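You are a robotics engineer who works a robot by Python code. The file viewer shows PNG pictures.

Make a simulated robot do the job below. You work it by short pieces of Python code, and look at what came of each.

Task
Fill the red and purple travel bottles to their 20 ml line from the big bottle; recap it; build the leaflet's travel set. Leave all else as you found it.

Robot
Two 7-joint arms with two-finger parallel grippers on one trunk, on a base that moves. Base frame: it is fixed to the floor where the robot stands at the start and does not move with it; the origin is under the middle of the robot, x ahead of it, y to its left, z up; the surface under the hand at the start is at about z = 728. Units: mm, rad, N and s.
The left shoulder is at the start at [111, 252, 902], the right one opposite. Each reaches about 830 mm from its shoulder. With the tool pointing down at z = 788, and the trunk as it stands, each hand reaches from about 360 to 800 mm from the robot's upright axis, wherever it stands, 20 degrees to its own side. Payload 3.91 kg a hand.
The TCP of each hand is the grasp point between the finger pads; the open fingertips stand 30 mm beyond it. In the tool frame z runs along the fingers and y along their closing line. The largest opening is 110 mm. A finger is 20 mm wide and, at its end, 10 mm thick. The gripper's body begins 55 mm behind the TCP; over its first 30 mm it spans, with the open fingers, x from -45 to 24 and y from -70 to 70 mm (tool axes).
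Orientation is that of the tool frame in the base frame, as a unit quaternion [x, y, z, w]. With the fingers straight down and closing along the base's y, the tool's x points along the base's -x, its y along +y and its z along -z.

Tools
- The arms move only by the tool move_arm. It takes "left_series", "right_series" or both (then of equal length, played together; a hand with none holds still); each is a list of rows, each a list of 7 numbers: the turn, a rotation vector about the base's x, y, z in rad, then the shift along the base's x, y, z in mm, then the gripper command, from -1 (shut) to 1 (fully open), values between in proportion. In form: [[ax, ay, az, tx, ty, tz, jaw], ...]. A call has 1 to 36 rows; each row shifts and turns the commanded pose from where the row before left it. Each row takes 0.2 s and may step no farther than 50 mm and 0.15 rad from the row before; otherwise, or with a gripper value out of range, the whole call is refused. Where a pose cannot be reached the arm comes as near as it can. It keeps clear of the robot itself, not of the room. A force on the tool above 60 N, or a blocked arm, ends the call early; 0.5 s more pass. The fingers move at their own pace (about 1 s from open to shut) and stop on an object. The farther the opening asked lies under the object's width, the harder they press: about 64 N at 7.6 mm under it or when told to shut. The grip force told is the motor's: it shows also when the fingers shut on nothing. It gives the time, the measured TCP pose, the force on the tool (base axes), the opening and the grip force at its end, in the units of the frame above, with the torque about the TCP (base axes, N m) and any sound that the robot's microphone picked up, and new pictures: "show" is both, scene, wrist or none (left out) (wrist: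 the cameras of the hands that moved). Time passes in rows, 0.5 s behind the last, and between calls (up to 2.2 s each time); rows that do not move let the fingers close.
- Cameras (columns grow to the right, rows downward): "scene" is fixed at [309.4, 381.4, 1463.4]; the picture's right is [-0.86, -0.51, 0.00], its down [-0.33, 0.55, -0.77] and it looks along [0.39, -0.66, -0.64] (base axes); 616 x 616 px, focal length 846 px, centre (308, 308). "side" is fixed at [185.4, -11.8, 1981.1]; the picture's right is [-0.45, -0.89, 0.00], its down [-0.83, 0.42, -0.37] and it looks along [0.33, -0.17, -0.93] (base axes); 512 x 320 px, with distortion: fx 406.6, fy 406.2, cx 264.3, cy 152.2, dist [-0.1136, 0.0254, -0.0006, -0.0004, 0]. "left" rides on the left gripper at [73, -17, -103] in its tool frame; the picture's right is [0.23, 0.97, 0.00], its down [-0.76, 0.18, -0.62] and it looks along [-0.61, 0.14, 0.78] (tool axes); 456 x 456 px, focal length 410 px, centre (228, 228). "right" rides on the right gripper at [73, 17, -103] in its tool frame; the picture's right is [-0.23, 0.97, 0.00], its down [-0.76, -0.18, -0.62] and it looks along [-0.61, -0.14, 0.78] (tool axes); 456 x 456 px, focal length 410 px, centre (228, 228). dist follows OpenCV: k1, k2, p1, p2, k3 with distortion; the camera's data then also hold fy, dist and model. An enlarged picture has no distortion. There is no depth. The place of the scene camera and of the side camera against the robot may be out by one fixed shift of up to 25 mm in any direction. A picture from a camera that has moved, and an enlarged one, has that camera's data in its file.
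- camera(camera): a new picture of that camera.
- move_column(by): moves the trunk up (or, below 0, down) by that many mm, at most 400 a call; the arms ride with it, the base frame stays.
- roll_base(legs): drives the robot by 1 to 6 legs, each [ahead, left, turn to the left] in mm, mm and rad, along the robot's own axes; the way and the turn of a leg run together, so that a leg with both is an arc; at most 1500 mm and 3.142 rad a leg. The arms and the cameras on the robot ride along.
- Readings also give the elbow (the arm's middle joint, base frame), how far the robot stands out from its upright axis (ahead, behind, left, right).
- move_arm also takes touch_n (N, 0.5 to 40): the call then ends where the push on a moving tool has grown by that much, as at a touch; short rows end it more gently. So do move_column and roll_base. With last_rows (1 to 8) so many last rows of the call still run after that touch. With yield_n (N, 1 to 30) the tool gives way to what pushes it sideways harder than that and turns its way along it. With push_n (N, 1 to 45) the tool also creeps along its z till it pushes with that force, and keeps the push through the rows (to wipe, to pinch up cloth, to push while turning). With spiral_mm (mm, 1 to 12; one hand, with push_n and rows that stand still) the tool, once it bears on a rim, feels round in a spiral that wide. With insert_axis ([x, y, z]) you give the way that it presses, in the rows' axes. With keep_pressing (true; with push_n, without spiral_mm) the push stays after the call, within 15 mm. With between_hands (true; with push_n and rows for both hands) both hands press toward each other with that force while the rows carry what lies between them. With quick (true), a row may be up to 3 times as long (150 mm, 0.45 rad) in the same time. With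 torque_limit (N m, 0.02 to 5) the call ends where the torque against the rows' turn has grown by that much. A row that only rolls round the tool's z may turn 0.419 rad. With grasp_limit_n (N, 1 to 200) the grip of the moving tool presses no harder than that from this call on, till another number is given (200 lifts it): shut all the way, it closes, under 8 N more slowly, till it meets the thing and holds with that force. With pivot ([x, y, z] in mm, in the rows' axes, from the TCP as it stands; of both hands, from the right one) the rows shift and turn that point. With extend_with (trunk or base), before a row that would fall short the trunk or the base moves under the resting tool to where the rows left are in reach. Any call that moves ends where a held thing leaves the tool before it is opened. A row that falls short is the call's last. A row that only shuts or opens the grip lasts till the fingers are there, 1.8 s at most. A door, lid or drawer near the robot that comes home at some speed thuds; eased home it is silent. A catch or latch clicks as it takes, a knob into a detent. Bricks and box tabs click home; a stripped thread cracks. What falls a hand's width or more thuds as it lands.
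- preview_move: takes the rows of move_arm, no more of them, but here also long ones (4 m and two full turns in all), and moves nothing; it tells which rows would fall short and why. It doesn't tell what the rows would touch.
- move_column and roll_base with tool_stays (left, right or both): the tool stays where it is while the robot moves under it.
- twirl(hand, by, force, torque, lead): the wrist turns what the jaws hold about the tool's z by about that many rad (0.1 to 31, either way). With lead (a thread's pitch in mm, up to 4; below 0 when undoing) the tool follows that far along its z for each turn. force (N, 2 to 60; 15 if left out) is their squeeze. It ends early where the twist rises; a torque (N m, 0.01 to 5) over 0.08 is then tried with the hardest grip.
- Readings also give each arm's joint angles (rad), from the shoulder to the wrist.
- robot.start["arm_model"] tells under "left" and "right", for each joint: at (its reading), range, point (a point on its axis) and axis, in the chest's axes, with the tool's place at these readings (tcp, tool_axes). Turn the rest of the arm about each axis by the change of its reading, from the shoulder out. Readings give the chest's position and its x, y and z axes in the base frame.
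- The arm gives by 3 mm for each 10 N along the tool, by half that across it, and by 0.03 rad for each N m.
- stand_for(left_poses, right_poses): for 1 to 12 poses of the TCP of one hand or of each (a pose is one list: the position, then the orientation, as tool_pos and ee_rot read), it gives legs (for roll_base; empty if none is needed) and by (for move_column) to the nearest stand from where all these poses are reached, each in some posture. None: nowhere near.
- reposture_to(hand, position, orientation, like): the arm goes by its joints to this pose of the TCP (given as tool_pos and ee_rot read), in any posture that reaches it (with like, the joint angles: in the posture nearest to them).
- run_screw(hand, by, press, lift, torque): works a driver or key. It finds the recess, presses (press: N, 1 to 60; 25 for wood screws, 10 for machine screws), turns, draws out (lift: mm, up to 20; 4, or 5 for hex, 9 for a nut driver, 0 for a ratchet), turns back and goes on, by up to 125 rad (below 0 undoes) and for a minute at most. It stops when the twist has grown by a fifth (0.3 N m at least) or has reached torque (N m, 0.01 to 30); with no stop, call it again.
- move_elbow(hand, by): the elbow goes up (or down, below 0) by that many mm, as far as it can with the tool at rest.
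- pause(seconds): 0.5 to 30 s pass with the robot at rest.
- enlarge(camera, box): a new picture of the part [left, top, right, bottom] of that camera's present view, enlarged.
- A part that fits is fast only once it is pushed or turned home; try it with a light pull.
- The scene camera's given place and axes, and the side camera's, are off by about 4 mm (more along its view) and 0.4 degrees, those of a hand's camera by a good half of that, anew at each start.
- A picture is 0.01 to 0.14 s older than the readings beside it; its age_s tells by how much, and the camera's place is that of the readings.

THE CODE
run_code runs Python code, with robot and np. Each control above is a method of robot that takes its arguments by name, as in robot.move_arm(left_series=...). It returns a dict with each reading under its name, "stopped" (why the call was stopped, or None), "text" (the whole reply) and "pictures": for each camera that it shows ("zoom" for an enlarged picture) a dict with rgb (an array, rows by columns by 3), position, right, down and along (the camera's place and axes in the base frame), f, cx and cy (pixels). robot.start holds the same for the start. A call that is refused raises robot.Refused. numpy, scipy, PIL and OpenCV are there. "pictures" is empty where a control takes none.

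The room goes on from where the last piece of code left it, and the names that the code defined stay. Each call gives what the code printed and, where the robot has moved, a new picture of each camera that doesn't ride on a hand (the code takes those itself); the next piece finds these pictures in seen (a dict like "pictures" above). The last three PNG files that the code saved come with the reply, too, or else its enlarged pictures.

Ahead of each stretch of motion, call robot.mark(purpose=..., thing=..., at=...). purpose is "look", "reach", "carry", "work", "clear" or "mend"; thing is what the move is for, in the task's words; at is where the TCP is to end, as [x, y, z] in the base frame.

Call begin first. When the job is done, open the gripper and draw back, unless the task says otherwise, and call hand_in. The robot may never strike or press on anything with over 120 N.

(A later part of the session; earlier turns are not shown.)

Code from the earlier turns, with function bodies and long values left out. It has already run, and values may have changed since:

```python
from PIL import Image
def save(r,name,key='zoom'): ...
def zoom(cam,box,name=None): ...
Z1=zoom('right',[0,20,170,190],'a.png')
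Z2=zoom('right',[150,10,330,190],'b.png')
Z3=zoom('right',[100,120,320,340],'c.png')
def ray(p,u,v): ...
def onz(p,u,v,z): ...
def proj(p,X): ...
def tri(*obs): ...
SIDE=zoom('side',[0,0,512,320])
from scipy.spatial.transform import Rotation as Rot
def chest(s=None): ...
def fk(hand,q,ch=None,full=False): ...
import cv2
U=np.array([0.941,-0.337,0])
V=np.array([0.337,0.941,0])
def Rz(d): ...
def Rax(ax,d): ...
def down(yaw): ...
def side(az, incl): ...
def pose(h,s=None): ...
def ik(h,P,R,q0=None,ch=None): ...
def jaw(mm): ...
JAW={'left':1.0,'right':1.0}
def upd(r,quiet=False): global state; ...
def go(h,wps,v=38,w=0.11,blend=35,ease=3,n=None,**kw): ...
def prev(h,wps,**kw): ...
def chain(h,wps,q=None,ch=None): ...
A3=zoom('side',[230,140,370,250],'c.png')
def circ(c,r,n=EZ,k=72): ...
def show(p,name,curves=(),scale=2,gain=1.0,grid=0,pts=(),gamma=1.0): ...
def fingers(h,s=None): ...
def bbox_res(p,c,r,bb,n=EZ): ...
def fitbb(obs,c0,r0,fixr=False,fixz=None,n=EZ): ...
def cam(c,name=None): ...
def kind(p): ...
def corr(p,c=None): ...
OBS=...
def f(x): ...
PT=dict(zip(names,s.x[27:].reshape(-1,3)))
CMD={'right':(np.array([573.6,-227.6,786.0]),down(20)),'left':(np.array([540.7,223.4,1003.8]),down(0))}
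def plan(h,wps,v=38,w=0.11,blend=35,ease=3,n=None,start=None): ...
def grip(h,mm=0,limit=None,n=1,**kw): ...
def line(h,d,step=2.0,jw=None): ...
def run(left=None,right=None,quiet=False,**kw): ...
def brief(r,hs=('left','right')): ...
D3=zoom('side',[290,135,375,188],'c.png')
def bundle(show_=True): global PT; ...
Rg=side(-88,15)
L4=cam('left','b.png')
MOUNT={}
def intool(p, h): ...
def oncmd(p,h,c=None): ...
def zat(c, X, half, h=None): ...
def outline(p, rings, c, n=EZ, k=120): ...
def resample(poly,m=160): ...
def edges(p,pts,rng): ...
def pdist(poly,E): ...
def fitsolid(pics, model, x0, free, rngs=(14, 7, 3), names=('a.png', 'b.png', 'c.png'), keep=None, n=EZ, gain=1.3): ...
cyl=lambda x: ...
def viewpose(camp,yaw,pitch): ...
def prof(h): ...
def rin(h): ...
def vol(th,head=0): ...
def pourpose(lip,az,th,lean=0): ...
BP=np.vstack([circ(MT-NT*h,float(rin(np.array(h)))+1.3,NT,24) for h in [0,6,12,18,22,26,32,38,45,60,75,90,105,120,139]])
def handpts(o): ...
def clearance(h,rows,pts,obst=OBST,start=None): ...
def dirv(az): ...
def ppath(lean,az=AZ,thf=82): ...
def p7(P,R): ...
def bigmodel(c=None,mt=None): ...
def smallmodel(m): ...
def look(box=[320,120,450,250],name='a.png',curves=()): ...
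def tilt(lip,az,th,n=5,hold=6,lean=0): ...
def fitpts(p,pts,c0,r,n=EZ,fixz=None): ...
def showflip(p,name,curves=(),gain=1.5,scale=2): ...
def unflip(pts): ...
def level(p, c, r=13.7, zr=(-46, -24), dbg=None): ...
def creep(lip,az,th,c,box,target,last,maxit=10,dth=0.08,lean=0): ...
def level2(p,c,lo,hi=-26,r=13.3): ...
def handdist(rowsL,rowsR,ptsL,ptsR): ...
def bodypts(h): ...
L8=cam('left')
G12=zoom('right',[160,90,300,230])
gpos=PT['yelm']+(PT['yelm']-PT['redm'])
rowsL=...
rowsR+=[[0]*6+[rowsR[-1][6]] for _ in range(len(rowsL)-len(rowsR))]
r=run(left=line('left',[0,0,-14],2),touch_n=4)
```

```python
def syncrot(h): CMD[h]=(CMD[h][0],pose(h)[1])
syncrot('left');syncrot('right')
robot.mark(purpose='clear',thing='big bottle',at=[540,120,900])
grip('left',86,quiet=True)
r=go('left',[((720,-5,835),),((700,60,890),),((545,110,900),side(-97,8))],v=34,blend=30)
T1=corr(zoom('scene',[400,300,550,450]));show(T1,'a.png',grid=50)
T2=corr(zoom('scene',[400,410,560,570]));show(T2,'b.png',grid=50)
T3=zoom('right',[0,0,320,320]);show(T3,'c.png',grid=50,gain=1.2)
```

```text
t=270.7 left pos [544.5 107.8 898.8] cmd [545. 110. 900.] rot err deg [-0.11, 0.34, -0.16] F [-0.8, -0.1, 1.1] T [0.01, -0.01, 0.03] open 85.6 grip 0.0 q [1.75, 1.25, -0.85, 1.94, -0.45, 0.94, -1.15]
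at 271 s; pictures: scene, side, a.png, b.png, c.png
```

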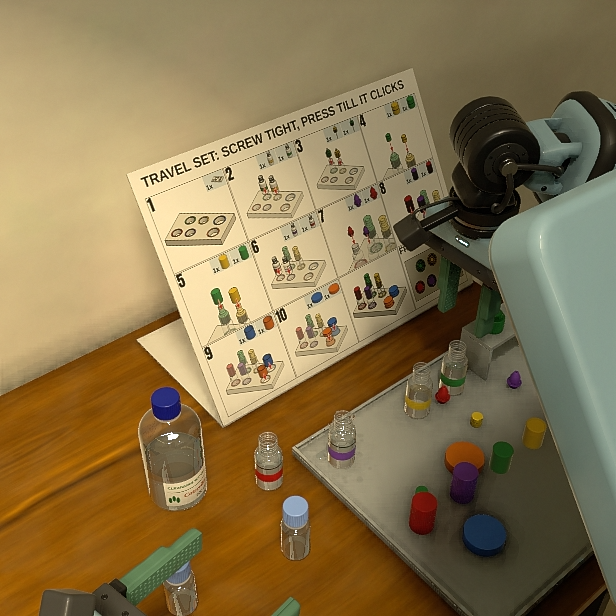

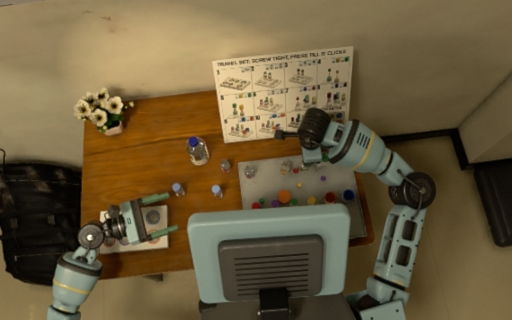

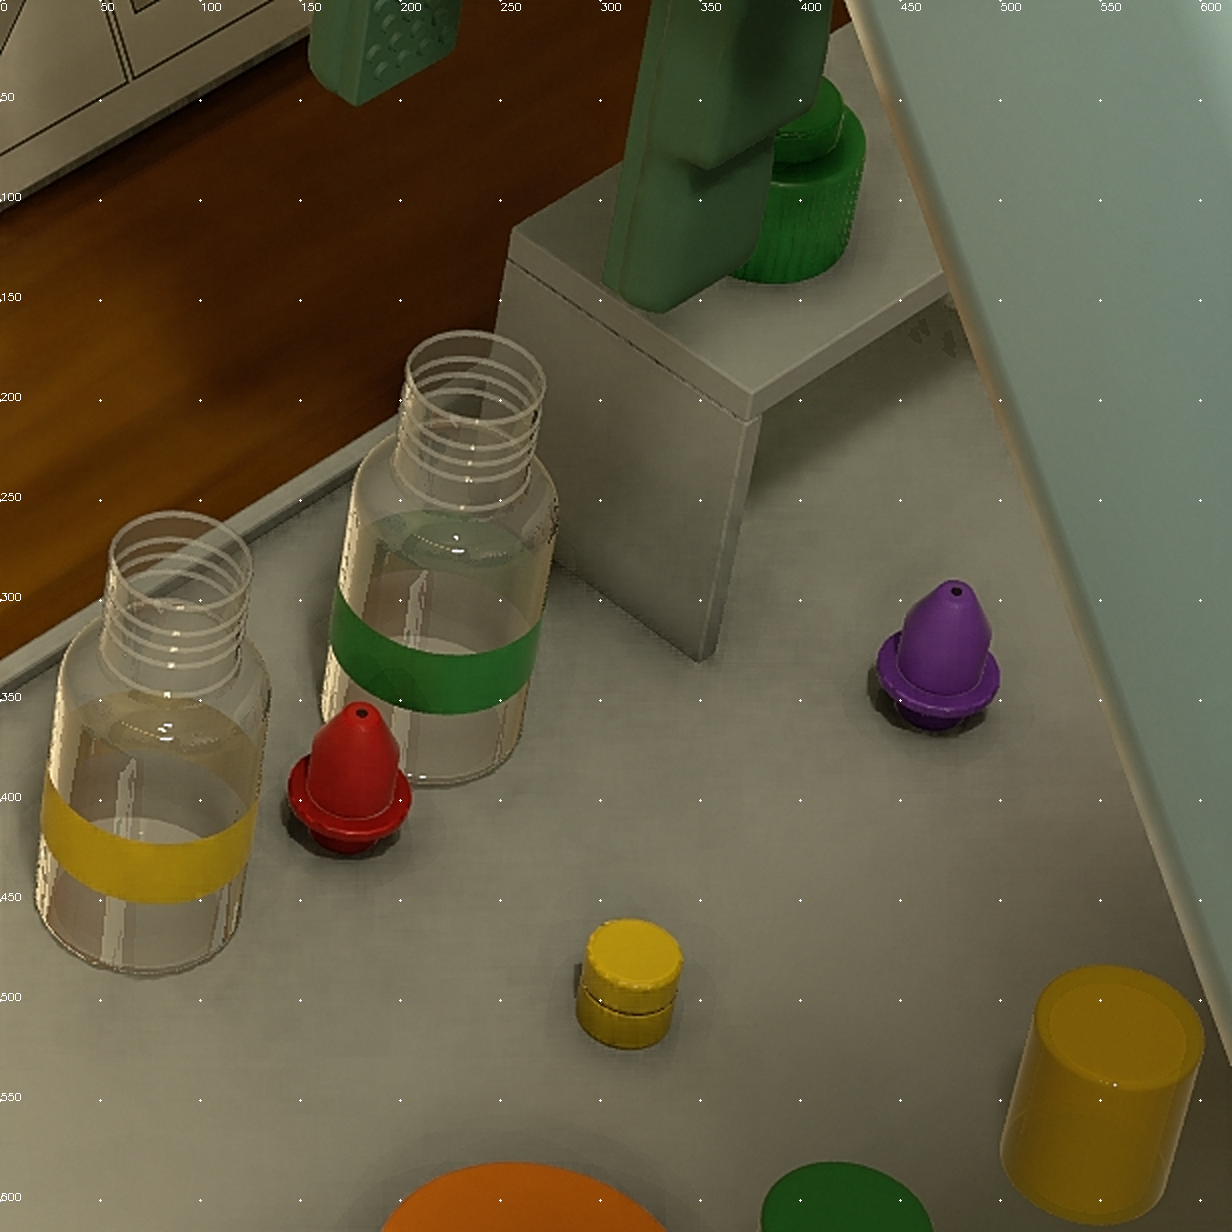

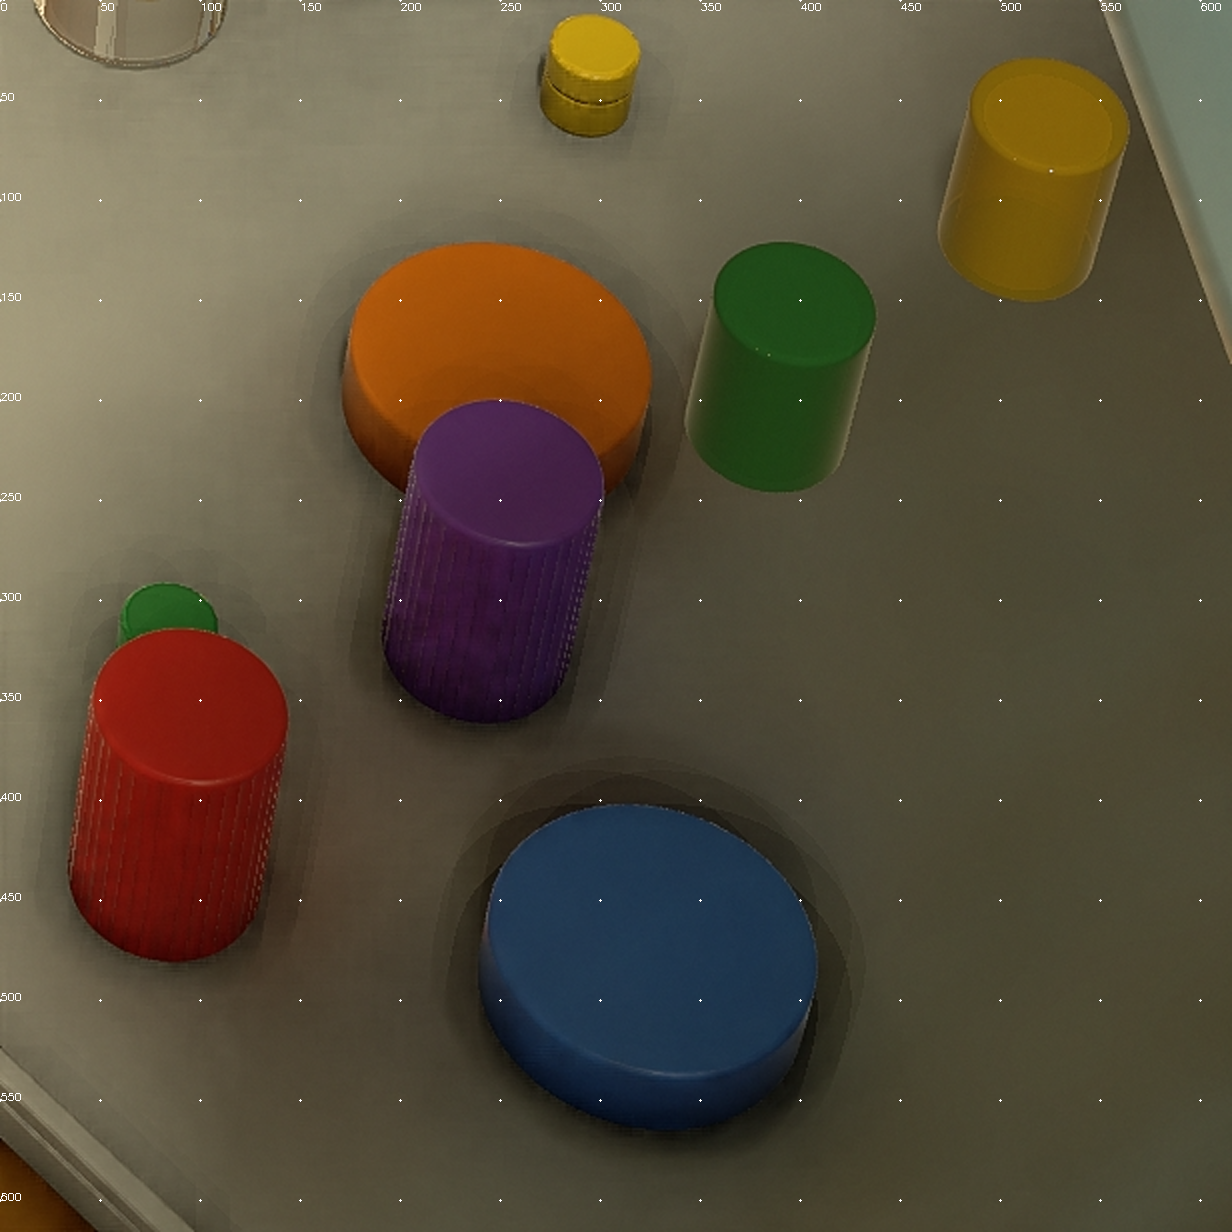

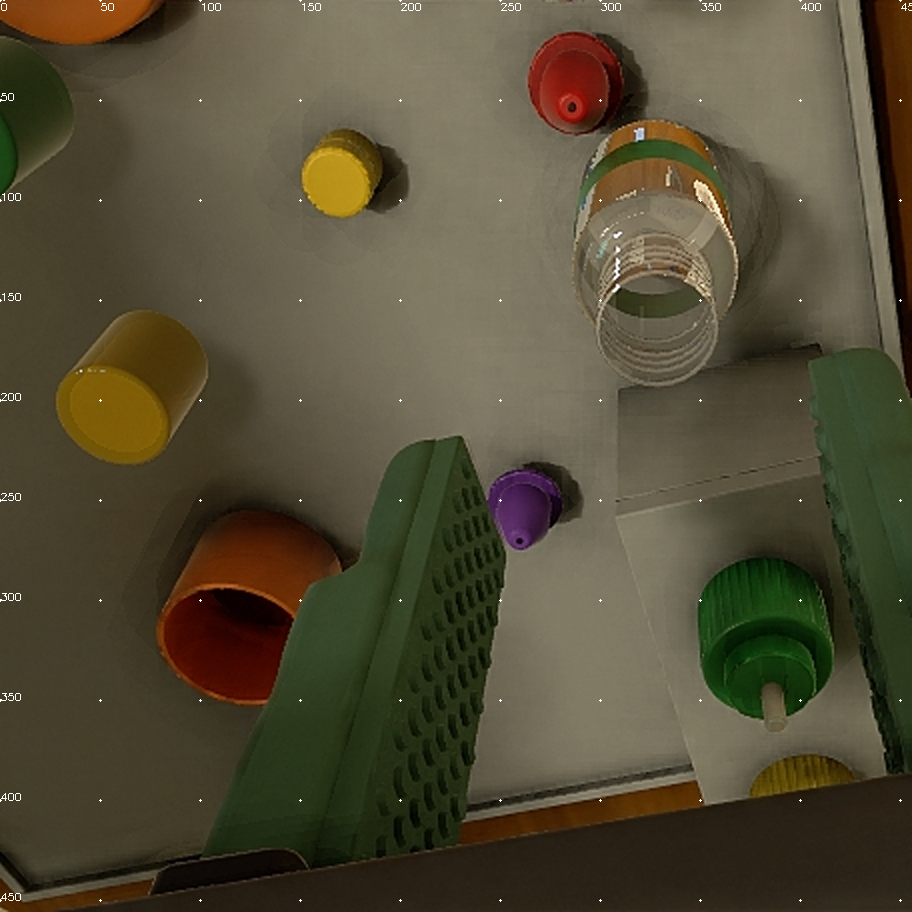

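```python
T1r=zoom('scene',[400,300,550,450]);T2r=zoom('scene',[400,410,560,570]);T4=zoom('right',[220,170,330,280]);T5=zoom('right',[190,62,270,142])
OBS['rnoz']+=[(T1r,180.8,356.5),(T3,286,53.5)];OBS['pnoz']=[(Z1,175,390),(T1r,478.3,295.7),(T3,260,270.5)]
OBS['ybut']+=[(T1r,317.5,476.5),(T3,169,90.5)];OBS['ycap']+=[(T1r,559.5,513),(T3,56.5,208)];OBS['gcap']=[(T2r,397.5,151.7),(Z2,67,252)]
OBS['grem']=[(T1r,238,190.5),(T3,329,165),(Z3,41,235.5)];OBS['yelm']+=[(T1r,90.5,280)]
OBS['rack1']=[(T1r,377,196),(T3,308,258)];OBS['rack2']=[(T1r,349,330.5),(T3,309.5,195)]
OBS['gstem']=[(T3,388,361),(D3,218,117)]
OBS['pcap']+=[(T2r,255,236.5)];OBS['blid']+=[(T2r,326,470)];OBS['rcap']+=[(T2r,95.5,353.5)]
bundle()
T1=corr(T1r);T2=corr(T2r)
DIM={}
for n,p,r0,h0 in[('ybut',T1,6.3,12),('ycap',T1,11,25),('gcap',T2,11,25),('pcap',T2,12.5,35),('rcap',T2,12.5,35),('blid',T2,22,11)]:
    print(n);x=fitsolid([p],cyl,[*PT[n],r0,h0],[0,1,3,4],rngs=(12,6,3),names=['t.png']);DIM[n]=x
show(T4,'a.png',grid=50,gain=1.3);show(T5,'b.png',grid=50,gain=1.3)
```

```text
0.40447613429340296 [  4.4 -12.9  -6.3]
scene [ 3.1 -3.5 21.8] [0.14, 0.1, -0.17]
side [ 9.2 -6.9  6.5] [0.06, -0.1, 0.0]
left [-0.2 -0.3 -0.1] [0.18, -0.09, -0.04]
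right [ 0.1 -0.2 -1.6] [0.1, 0.04, 0.11]
redm [ 571.6 -226.4  801.9]
purm [ 591.1 -172.   802. ]
yelm [ 552.3 -280.7  801.5]
rcap [ 481.  -140.1  771.2]
pcap [ 460.7 -196.5  770.9]
blid [ 420.8 -156.5  744.8]
olid [ 475.  -236.6  746.1]
tray [ 643.1 -156.9  739.5]
rnoz [ 533.2 -309.1  758.1]
ybut [ 486.  -297.3  746. ]
pnoz [ 470.5 -375.8  757.8]
ycap [ 422.1 -304.4  760.9]
ojar [ 404.1 -362.5  759.3]
gbut [ 495.2 -170.   746.5]
big [722.9 -53.8 867.5]
b1 [577.3 -54.3 797.2]
b2 [636.7  51.9 797.2]
hb [600.2 160.5 735.2]
ho [544.2 181.7 732.3]
hc [617.2 106.9 738.2]
lf1 [ 869.5 -197.7  992.7]
lf3 [ 733.1 -148.2  727.8]
red2 [ 645.8 -111.9  795.2]
label [714.2 -24.5 774.3]
gcap [ 440.5 -252.7  760.9]
grem [ 532.8 -335.7  800.4]
rack1 [ 502.5 -367.6  787.3]
rack2 [ 502.8 -367.3  734.2]
gstem [ 514.8 -401.   821.9]
ybut
fit [486.03, -297.68, 746.02, 6.51, 13.01] inliers 0.96
ycap
fit [422.08, -304.75, 760.87, 11.16, 27.48] inliers 0.97
gcap
fit [440.62, -253.18, 760.87, 11.11, 27.47] inliers 0.9
pcap
fit [460.74, -196.67, 770.86, 12.68, 37.05] inliers 0.97
rcap
fit [480.88, -140.21, 771.22, 12.55, 37.33] inliers 0.95
blid
fit [420.85, -157.18, 744.8, 21.0, 11.65] inliers 0.98
at 271 s; pictures: t.png, a.png, b.png
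```

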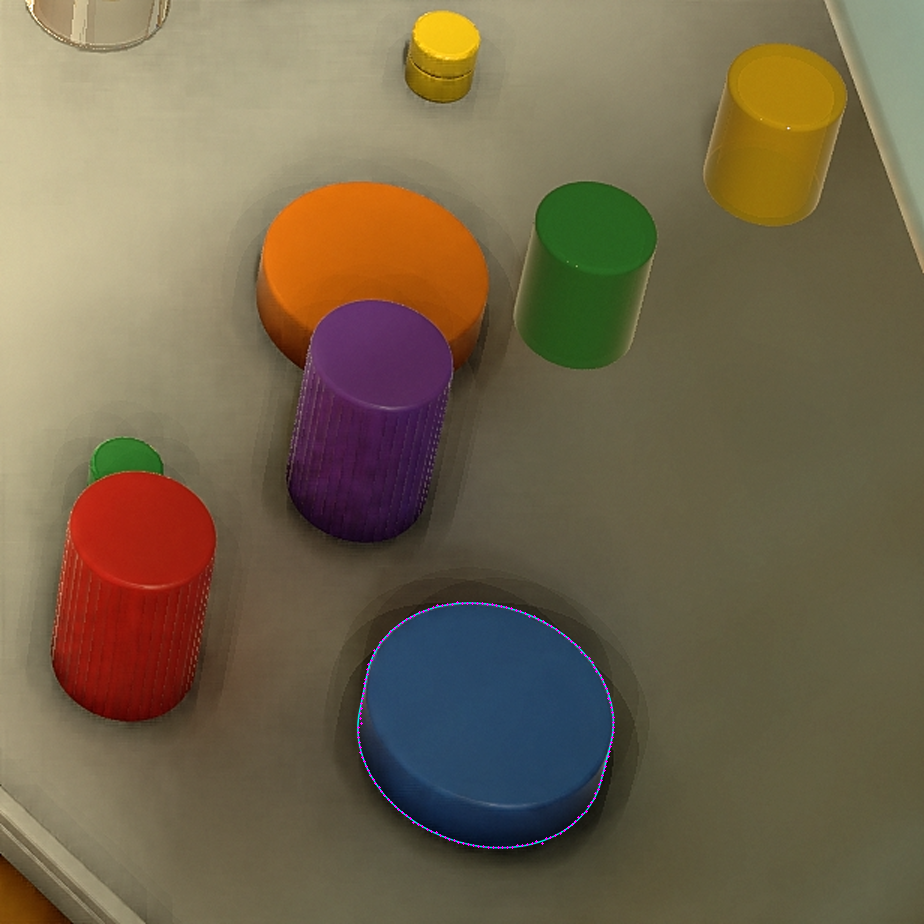

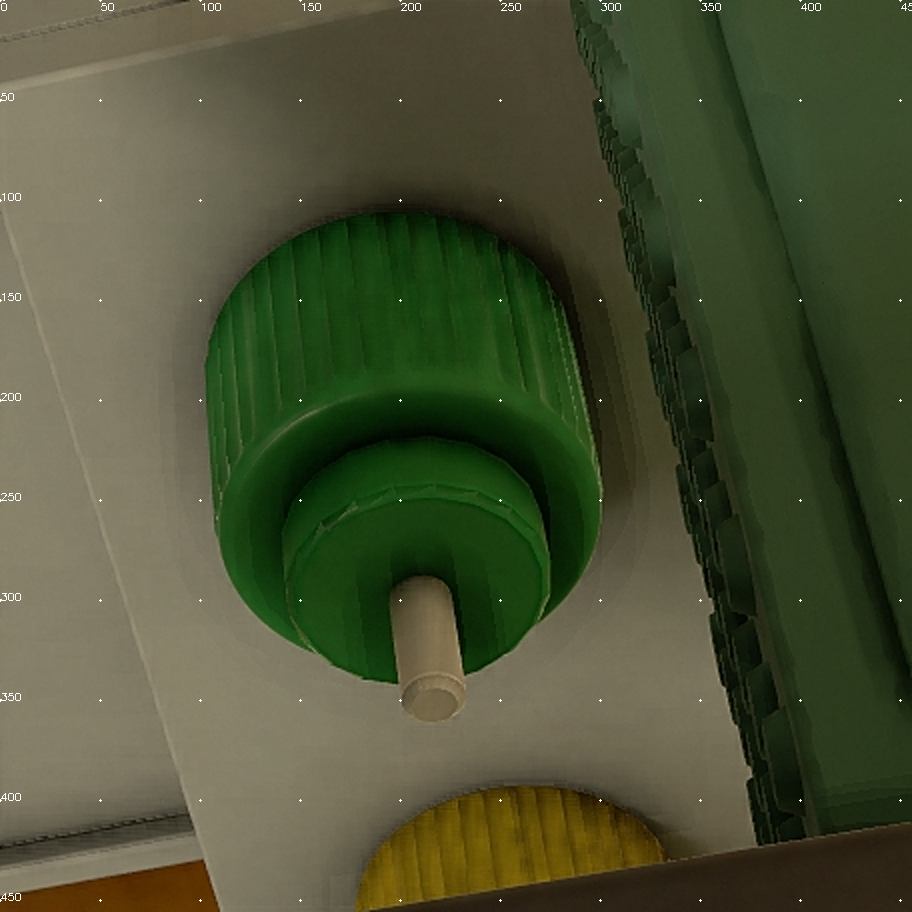

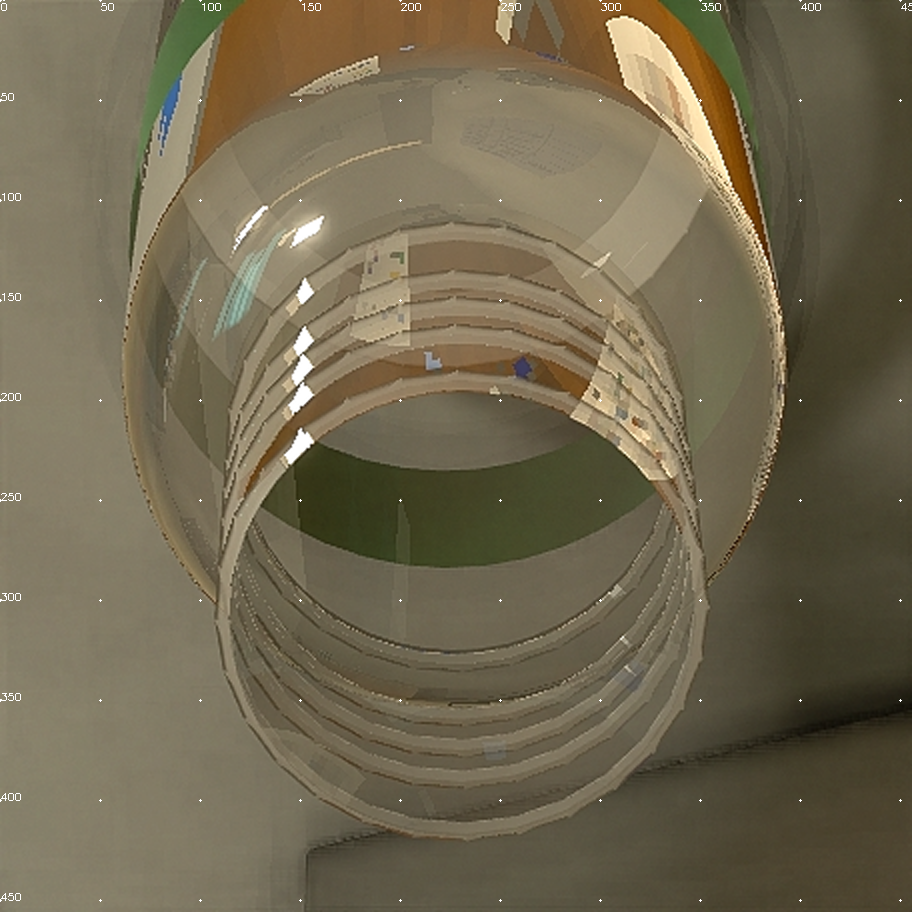

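```python
print(fitbb([(T1,(202.3,273.5,165,None))],PT['grem'],9.6,fixz=801),fitbb([(T1,(54.5,126.5,255,None))],PT['yelm'],9.6,fixz=801))
M=MOUNT['right'][1];MOUNT['right']=(np.array([73,17,-103.])+M@[0.1,-0.2,-1.0],M);print(MOUNT['right'][0])
syncrot('right')
print(fitbb([(oncmd(T5,'right'),(107.5,355,186,420))],PT['grem'],9.6,fixz=801),CMD['right'][0])
print('backpack',[onz(SIDE,u,v,150) for u,v in[(88,180),(88,280),(10,270)]])
def chest_at(bx,by,hd):
    cp,cR=np.array([95.8,0.5,915.0]),np.array(robot.start['chest axes']).T
    return np.array([bx,by,0])+Rz(hd)@cp,Rz(hd)@cR
targets={'redhole':(590,313,830),'green':(638,269,890),'blue':(598,163,780),'orange':(543,184,780),'ypump':(497,-452,880),'bjar':(386,-412,775),'blid':(421,-157,765),'red2':(646,-112,790),'ybut':(486,-297,765)}
for st in[(67,188,15),(60,170,12),(50,140,15)]:
    ch=chest_at(*st);print(st)
    for n,P in targets.items():
        az=np.arctan2(P[1]-ch[0][1],P[0]-ch[0][0])-np.radians(st[2])
        q,ep,er=ik('right',np.array(P,float),down(-110),[2.45,0.35-1.3*az,-1.45,1.5,-1.45,1.8,-0.3],ch);print('  ',n,q.round(2).tolist(),round(ep,1),round(er,1))
print(robot.stand_for(right_poses=[p7(np.array(P,float),down(-110)) for P in targets.values()])['text'])
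```

```text
([532.82, -335.67, 801.0, 9.79], [-0.0, -0.0, -0.0, 0.0]) ([552.47, -281.5, 801.0, 9.64], [0.0, -0.0, 0.0, 0.0])
[  73.7   17.3 -103.7]
([534.84, -335.52, 801.0, 9.69], [0.02, -0.02, -0.02, 0.03, 0.0]) [ 533.3 -334.5  872. ]
backpack [array([1110.6,  516.5,  150. ]), array([646.4, 658.9, 150. ]), array([851.7, 966.6, 150. ])]
(67, 188, 15)
   redhole [2.47, 0.24, -1.45, 1.54, -1.4, 1.74, 0.37] 0.0 0.0
   green [2.56, 0.31, -1.42, 1.41, -1.35, 1.83, 0.18] 0.0 0.0
   blue [2.39, 0.7, -1.48, 1.94, -1.44, 1.68, 0.3] 0.0 0.0
   orange [2.4, 0.64, -1.48, 2.08, -1.41, 1.66, 0.49] 0.0 0.0
   ypump [2.07, 1.94, -0.94, 1.42, -1.56, 2.01, -1.46] 0.0 0.0
   bjar [2.4, 2.35, -1.39, 1.92, -1.56, 1.84, -1.4] 0.0 0.0
   blid [1.9, 2.11, -1.08, 2.51, -1.27, 1.52, -0.52] 14.0 3.7
   red2 [2.41, 1.36, -1.48, 1.89, -1.48, 1.77, -0.41] 0.0 0.0
   ybut [2.44, 2.07, -1.48, 2.1, -1.52, 1.8, -0.92] 0.0 0.0
(60, 170, 12)
   redhole [2.47, 0.1, -1.45, 1.37, -1.42, 1.74, 0.29] 0.0 0.0
   green [2.56, 0.16, -1.42, 1.24, -1.38, 1.83, 0.11] 0.0 0.0
   blue [2.38, 0.56, -1.48, 1.82, -1.46, 1.68, 0.26] 0.0 0.0
   orange [2.39, 0.51, -1.48, 1.96, -1.43, 1.67, 0.45] 0.0 0.0
   ypump [2.02, 1.86, -0.88, 1.48, -1.53, 2.01, -1.36] 0.0 0.0
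   bjar [2.42, 2.26, -1.41, 1.99, -1.54, 1.84, -1.29] 0.0 0.0
   blid [1.67, 1.95, -0.84, 2.51, -1.27, 1.5, -0.38] 13.1 3.4
   red2 [2.4, 1.21, -1.48, 1.84, -1.48, 1.75, -0.38] 0.0 0.0
   ybut [2.43, 1.94, -1.5, 2.13, -1.5, 1.78, -0.82] 0.0 0.0
(50, 140, 15)
   redhole [2.46, 0.08, -1.46, 1.29, -1.43, 1.74, 0.28] 0.0 0.0
   green [2.56, 0.15, -1.43, 1.16, -1.39, 1.84, 0.1] 0.0 0.0
   blue [2.38, 0.55, -1.48, 1.78, -1.47, 1.69, 0.28] 0.0 0.0
   orange [2.39, 0.5, -1.48, 1.92, -1.44, 1.67, 0.47] 0.0 0.0
   ypump [2.08, 1.92, -0.94, 1.56, -1.5, 2.01, -1.28] 0.0 0.0
   bjar [2.43, 2.33, -1.4, 2.06, -1.53, 1.86, -1.23] 0.0 0.0
   blid [1.54, 1.95, -0.73, 2.51, -1.23, 1.47, -0.31] 18.7 4.8
   red2 [2.41, 1.22, -1.48, 1.85, -1.47, 1.75, -0.32] 0.0 0.0
   ybut [2.44, 1.97, -1.49, 2.18, -1.49, 1.78, -0.75] 0.0 0.0
legs: [[150.0, 300.0, 0.0]]
by: 200.0
at 271 s; pictures: scene, side
```

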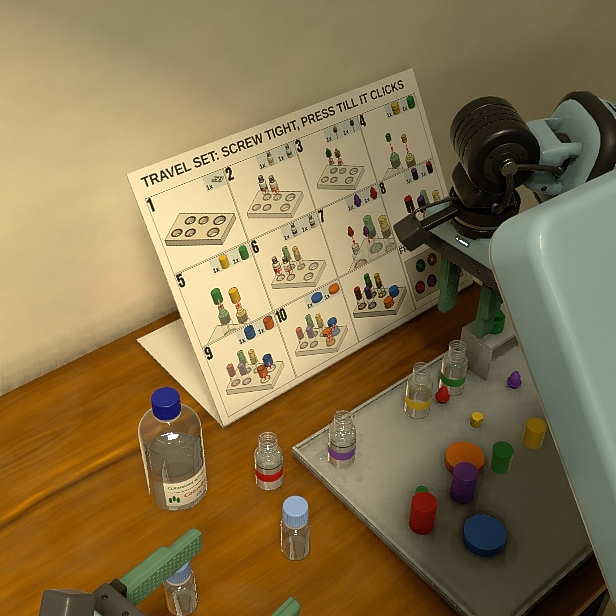

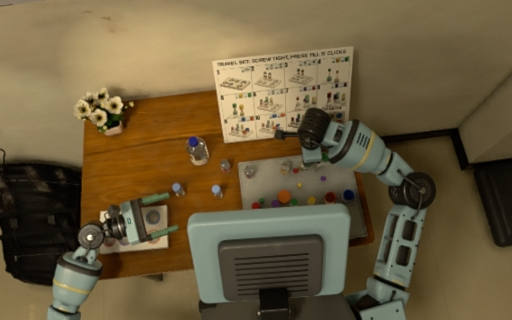

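```python
RW=down(-110)
robot.mark(purpose='reach',thing='green travel bottle',at=[534.8,-335.5,792])
r=go('right',[((534.8,-335.5,792),RW,42)],v=22)
g1=oncmd(zoom('right',[180,165,290,275]),'right');show(g1,'a.png',[circ((534.8,-335.5,801),9.68)],grid=50,gain=1.3)
```

```text
t=272.4 right pos [ 534.7 -335.4  791.9] cmd [ 534.8 -335.5  792. ] rot err deg [-0.16, 0.03, 0.3] F [0.7, 0.1, 0.3] T [0.0, 0.02, 0.02] open 42.7 grip 0.0 q [2.42, 0.67, -1.51, 1.59, -1.47, 1.71, -0.52]
at 272 s; pictures: scene, side, a.png
```

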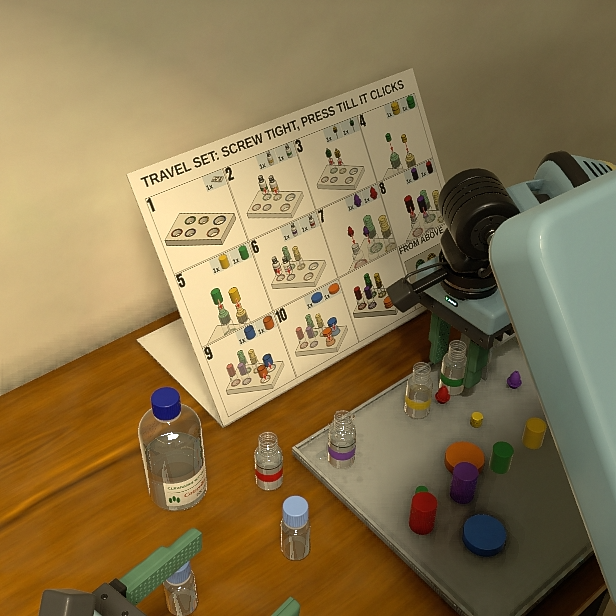

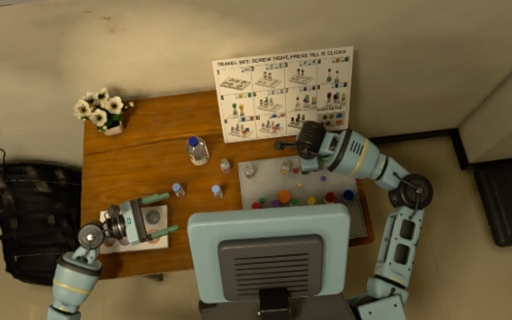

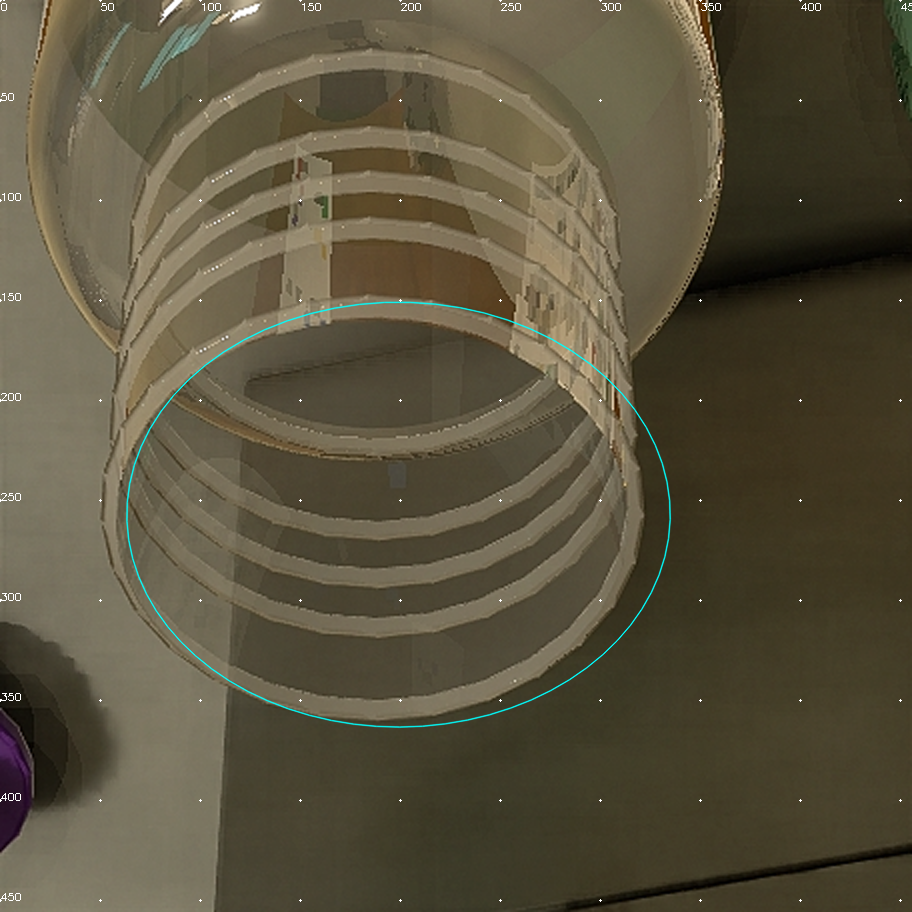

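```python
r=grip('right',0,55,n=2)
g2=intool(zoom('right',[180,165,290,275]),'right');show(g2,'a.png',grid=50,gain=1.3)
g3=intool(zoom('right',[150,70,310,230]),'right');show(g3,'b.png',grid=50,gain=1.3)
robot.mark(purpose='carry',thing='green travel bottle',at=[638,269,790])
r=go('right',[((534.8,-335.5,920),)],v=32)
r=upd(robot.roll_base(legs=[[21,219,0.359]]),True)
for h in('left','right'): CMD[h]=pose(h)
brief(r);print(r['robot x, y, heading'],r['chest position'])
R10=cam('right','c.png')
```

```text
! right_mean force: [0.15, 0.19, 0.02]
t=273.6 right pos [ 534.7 -335.2  791.9] cmd [ 534.8 -335.5  792. ] rot err deg [-0.16, 0.03, 0.3] F [-0.2, 0.0, -0.8] T [-0.03, 0.0, 0.02] open 28.0 grip 48.5 q [2.42, 0.67, -1.51, 1.59, -1.47, 1.71, -0.52]
t=275.4 right pos [ 534.  -334.5  920.8] cmd [ 534.8 -335.5  920. ] rot err deg [-0.23, 0.12, 0.3] F [-0.5, 0.5, 0.2] T [-0.01, 0.01, -0.01] open 28.0 grip 49.1 q [2.62, 0.58, -1.45, 1.4, -1.34, 1.92, -0.57]
t=278.3 left pos [504.2 521.5 898.4] cmd [504.2 521.5 898.4] rot err deg [0.0, 0.0, 0.0] F [0.2, 0.1, 0.3] T [0.01, 0.0, 0.02] open 85.6 grip 0.0 q [1.76, 1.25, -0.87, 1.94, -0.44, 0.93, -1.16]
t=278.3 right pos [650.4 100.9 921.5] cmd [650.4 100.9 921.5] rot err deg [0.0, 0.0, 0.0] F [-0.1, -0.2, -0.9] T [-0.02, 0.0, 0.02] open 28.0 grip 49.7 q [2.62, 0.58, -1.45, 1.4, -1.34, 1.92, -0.57]
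[32.7, 230.7, 0.139] [126.9, 241.0, 913.9]
at 278 s; pictures: scene, side, a.png, b.png, c.png
```

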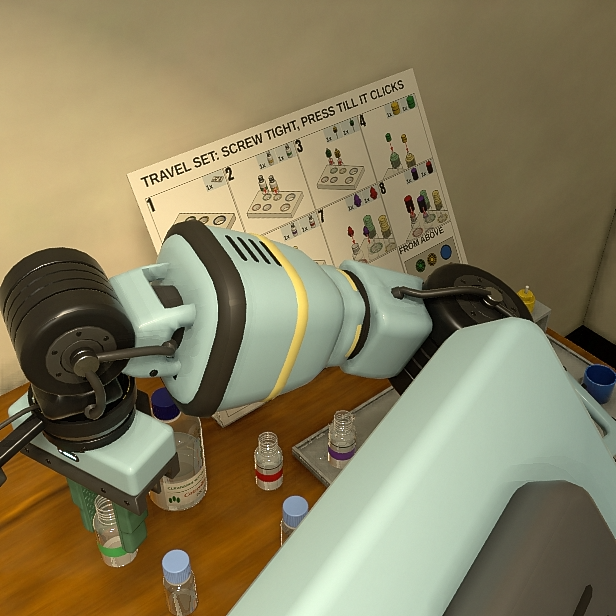

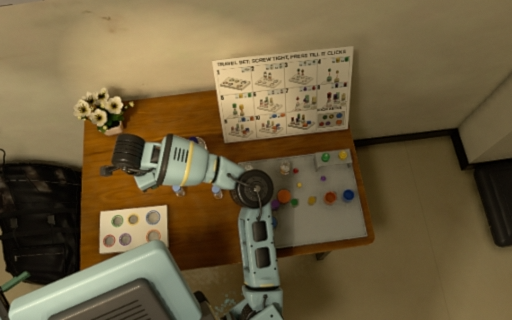

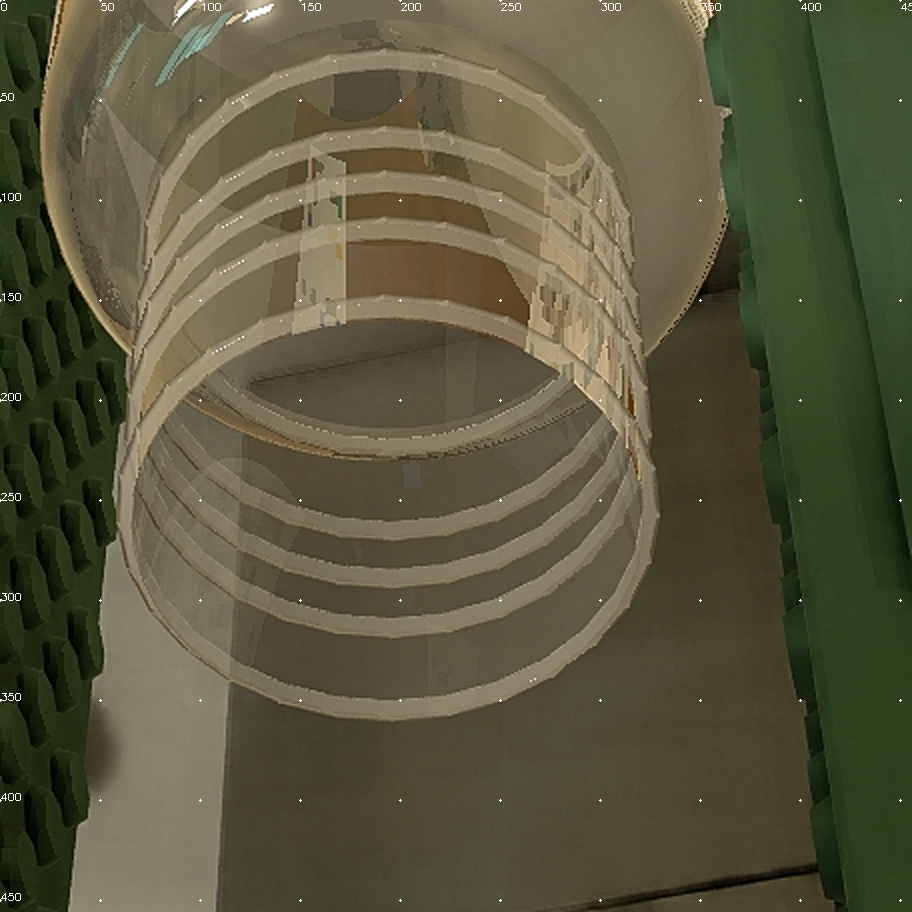

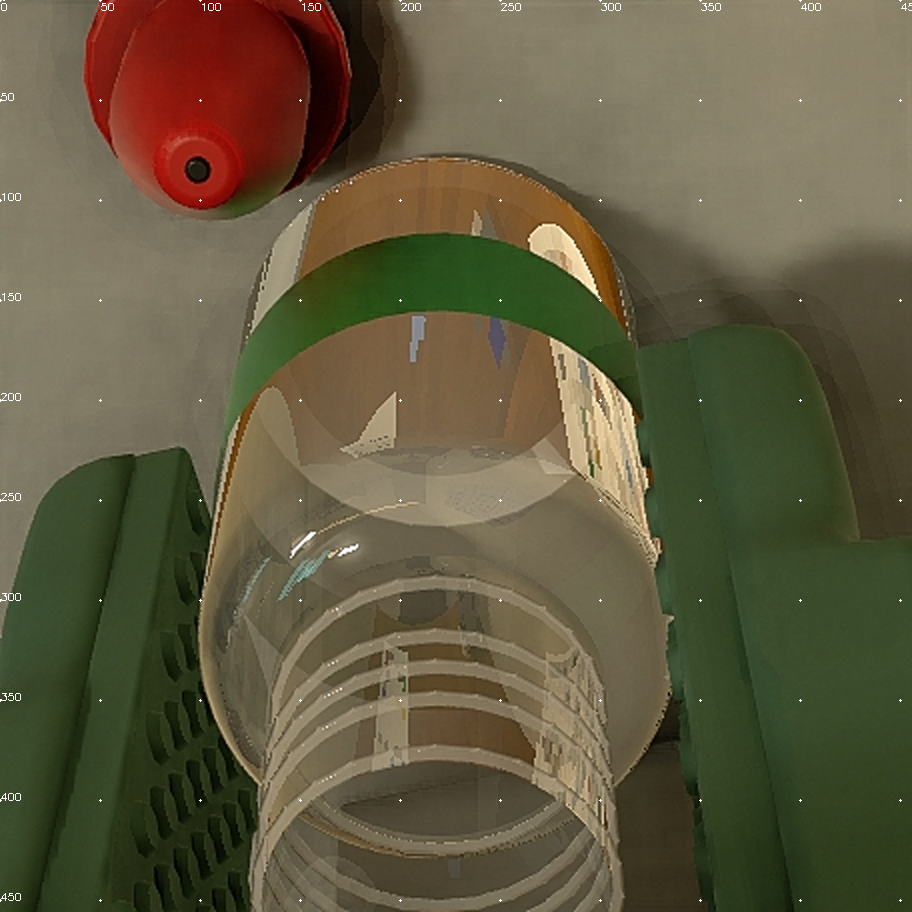

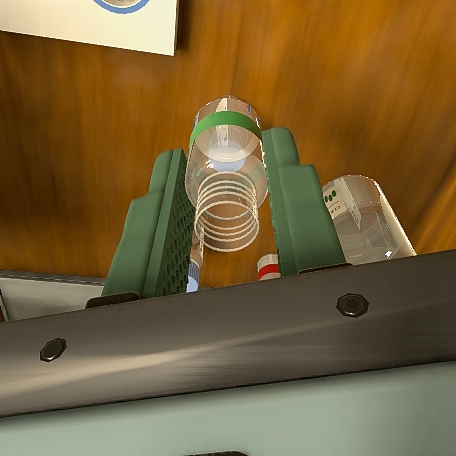

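```python
gm=np.array(fitbb([(g2,(58,330,148,360))],[0,0,-9],9.68,fixr=True)[0][:3]);print('mouth in tool',gm)
P,R=CMD['right'];U1=zat('scene',P+R@gm-[0,0,30],52);show(U1,'a.png',[circ(P+R@gm,9.68),circ(P+R@gm-[0,0,67],14.6)],grid=50,scale=1)
U2=zoom('side',[90,195,180,260]);show(U2,'b.png',grid=50)
U3=zoom('scene',[490,275,616,410]);show(U3,'c.png',grid=50)
U4=zoom('side',[285,140,370,210])
```

```text
mouth in tool [ 0.2 -0.3 -8.8]
at 278 s; pictures: a.png, b.png, c.png
```

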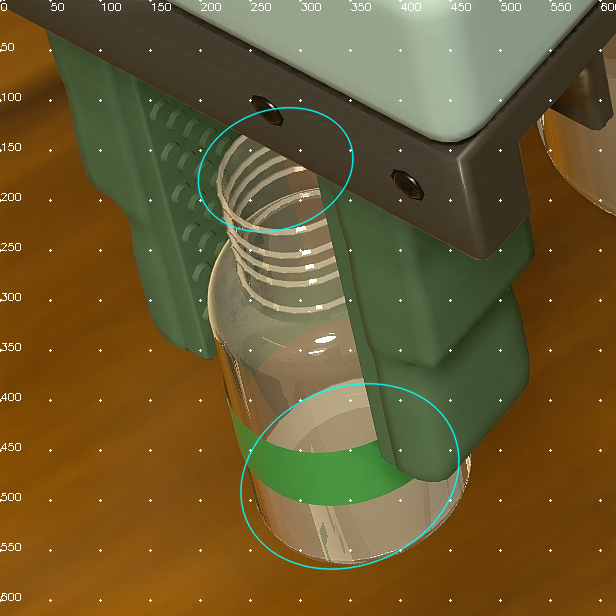

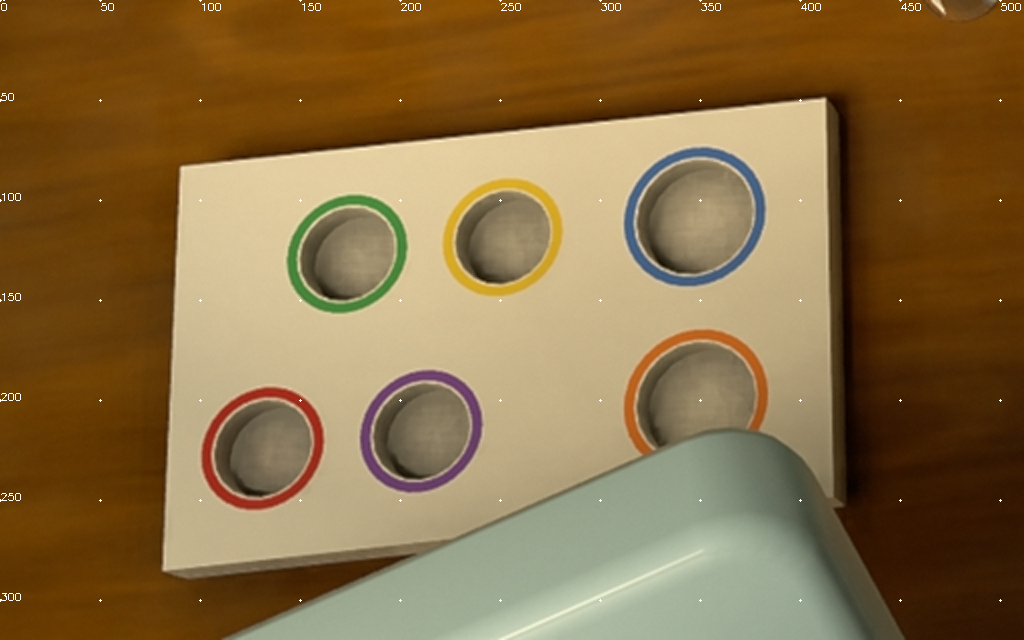

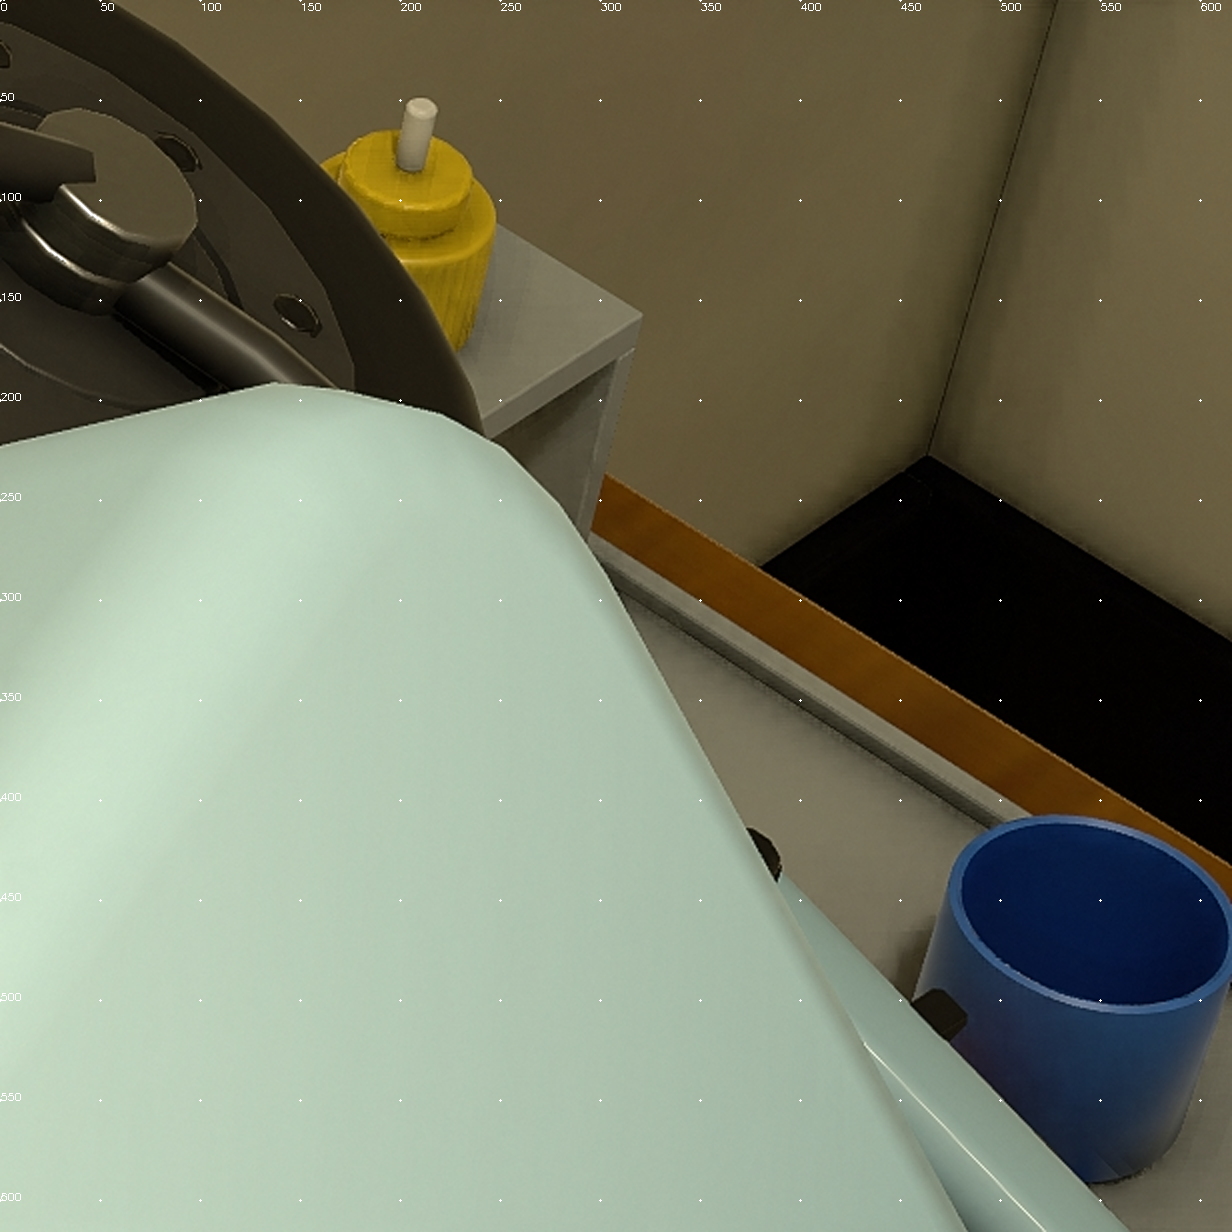

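```python
OBS['hc']+=[(R10,174.5,55.5),(U2,413,49)];OBS['ystem']=[(U3,211,53.5),(D3,324,104)];OBS['bjar']=[(U3,546,456.5),(A3,396,158)]
bundle(False);print(PT['hc'],PT['ystem'],PT['bjar'])
U2c=corr(U2);zt=PT['hc'][2]
HOLE={n:onz(U2c,*uv,zt) for n,uv in dict(green=(173.7,127),yellow=(251.5,118.7),blue=(347.5,108.2),red=(131.5,224),purple=(210.7,215.5),orange=(348,200.5)).items()}
for n,X in HOLE.items(): print(n,X,round(X@U,1),round(X@V,1))
print(fitbb([(U2c,(143.5,204,97,156.5))],HOLE['green'],19,fixz=zt),fitbb([(U2c,(312.3,382.7,73.5,143))],HOLE['blue'],22,fixz=zt))
```

```text
0.3997494953060176 [  4.6 -12.8  -6.2]
scene [ 2.9 -3.6 21.2] [0.13, 0.1, -0.15]
side [ 9.  -7.   6.4] [0.06, -0.09, 0.01]
left [-0.3 -0.2 -0.5] [0.17, -0.19, -0.05]
right [ 0.1 -0.2 -1.6] [0.12, 0.05, 0.12]
[615.2 106.5 743.6] [ 496.2 -453.3  821.9] [ 383.3 -415.3  763. ]
green [637.  264.7 743.6] 510.2 463.8
yellow [619.2 217.7 743.6] 509.4 413.5
blue [597.4 159.4 743.6] 508.5 351.3
red [589.6 309.3 743.6] 450.6 489.7
purple [571.8 262.4 743.6] 449.7 439.6
orange [541.  180.6 743.6] 448.2 352.3
([637.27, 264.63, 743.6, 19.52], [-0.01, 0.01, 0.01, -0.01, 0.0]) ([597.54, 159.39, 743.6, 22.92], [-0.05, 0.05, 0.05, -0.05, 0.0])
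at 278 s; pictures: none, as the robot has not moved
```

```python
r=go('right',[((640,245,865),RW),((637.2,264.7,824),)],v=30,blend=30)
syncrot('right')
h1=oncmd(zoom('right',[130,20,330,220]),'right');show(h1,'a.png',[circ(HOLE['green'],19.5),circ(HOLE['green'],15.2),circ(HOLE['yellow'],19.5)],grid=50,gain=1.1)
R11=cam('right','b.png');L9=cam('left','c.png')
```

```text
t=280.6 right pos [635.9 265.5 823.3] cmd [637.2 264.7 824. ] rot err deg [0.16, -0.03, 0.05] F [-1.0, 0.5, -0.2] T [-0.02, -0.01, 0.01] open 28.0 grip 49.5 q [2.5, 0.24, -1.54, 1.31, -1.39, 1.7, -0.0]
at 281 s; pictures: scene, side, a.png, b.png, c.png
```

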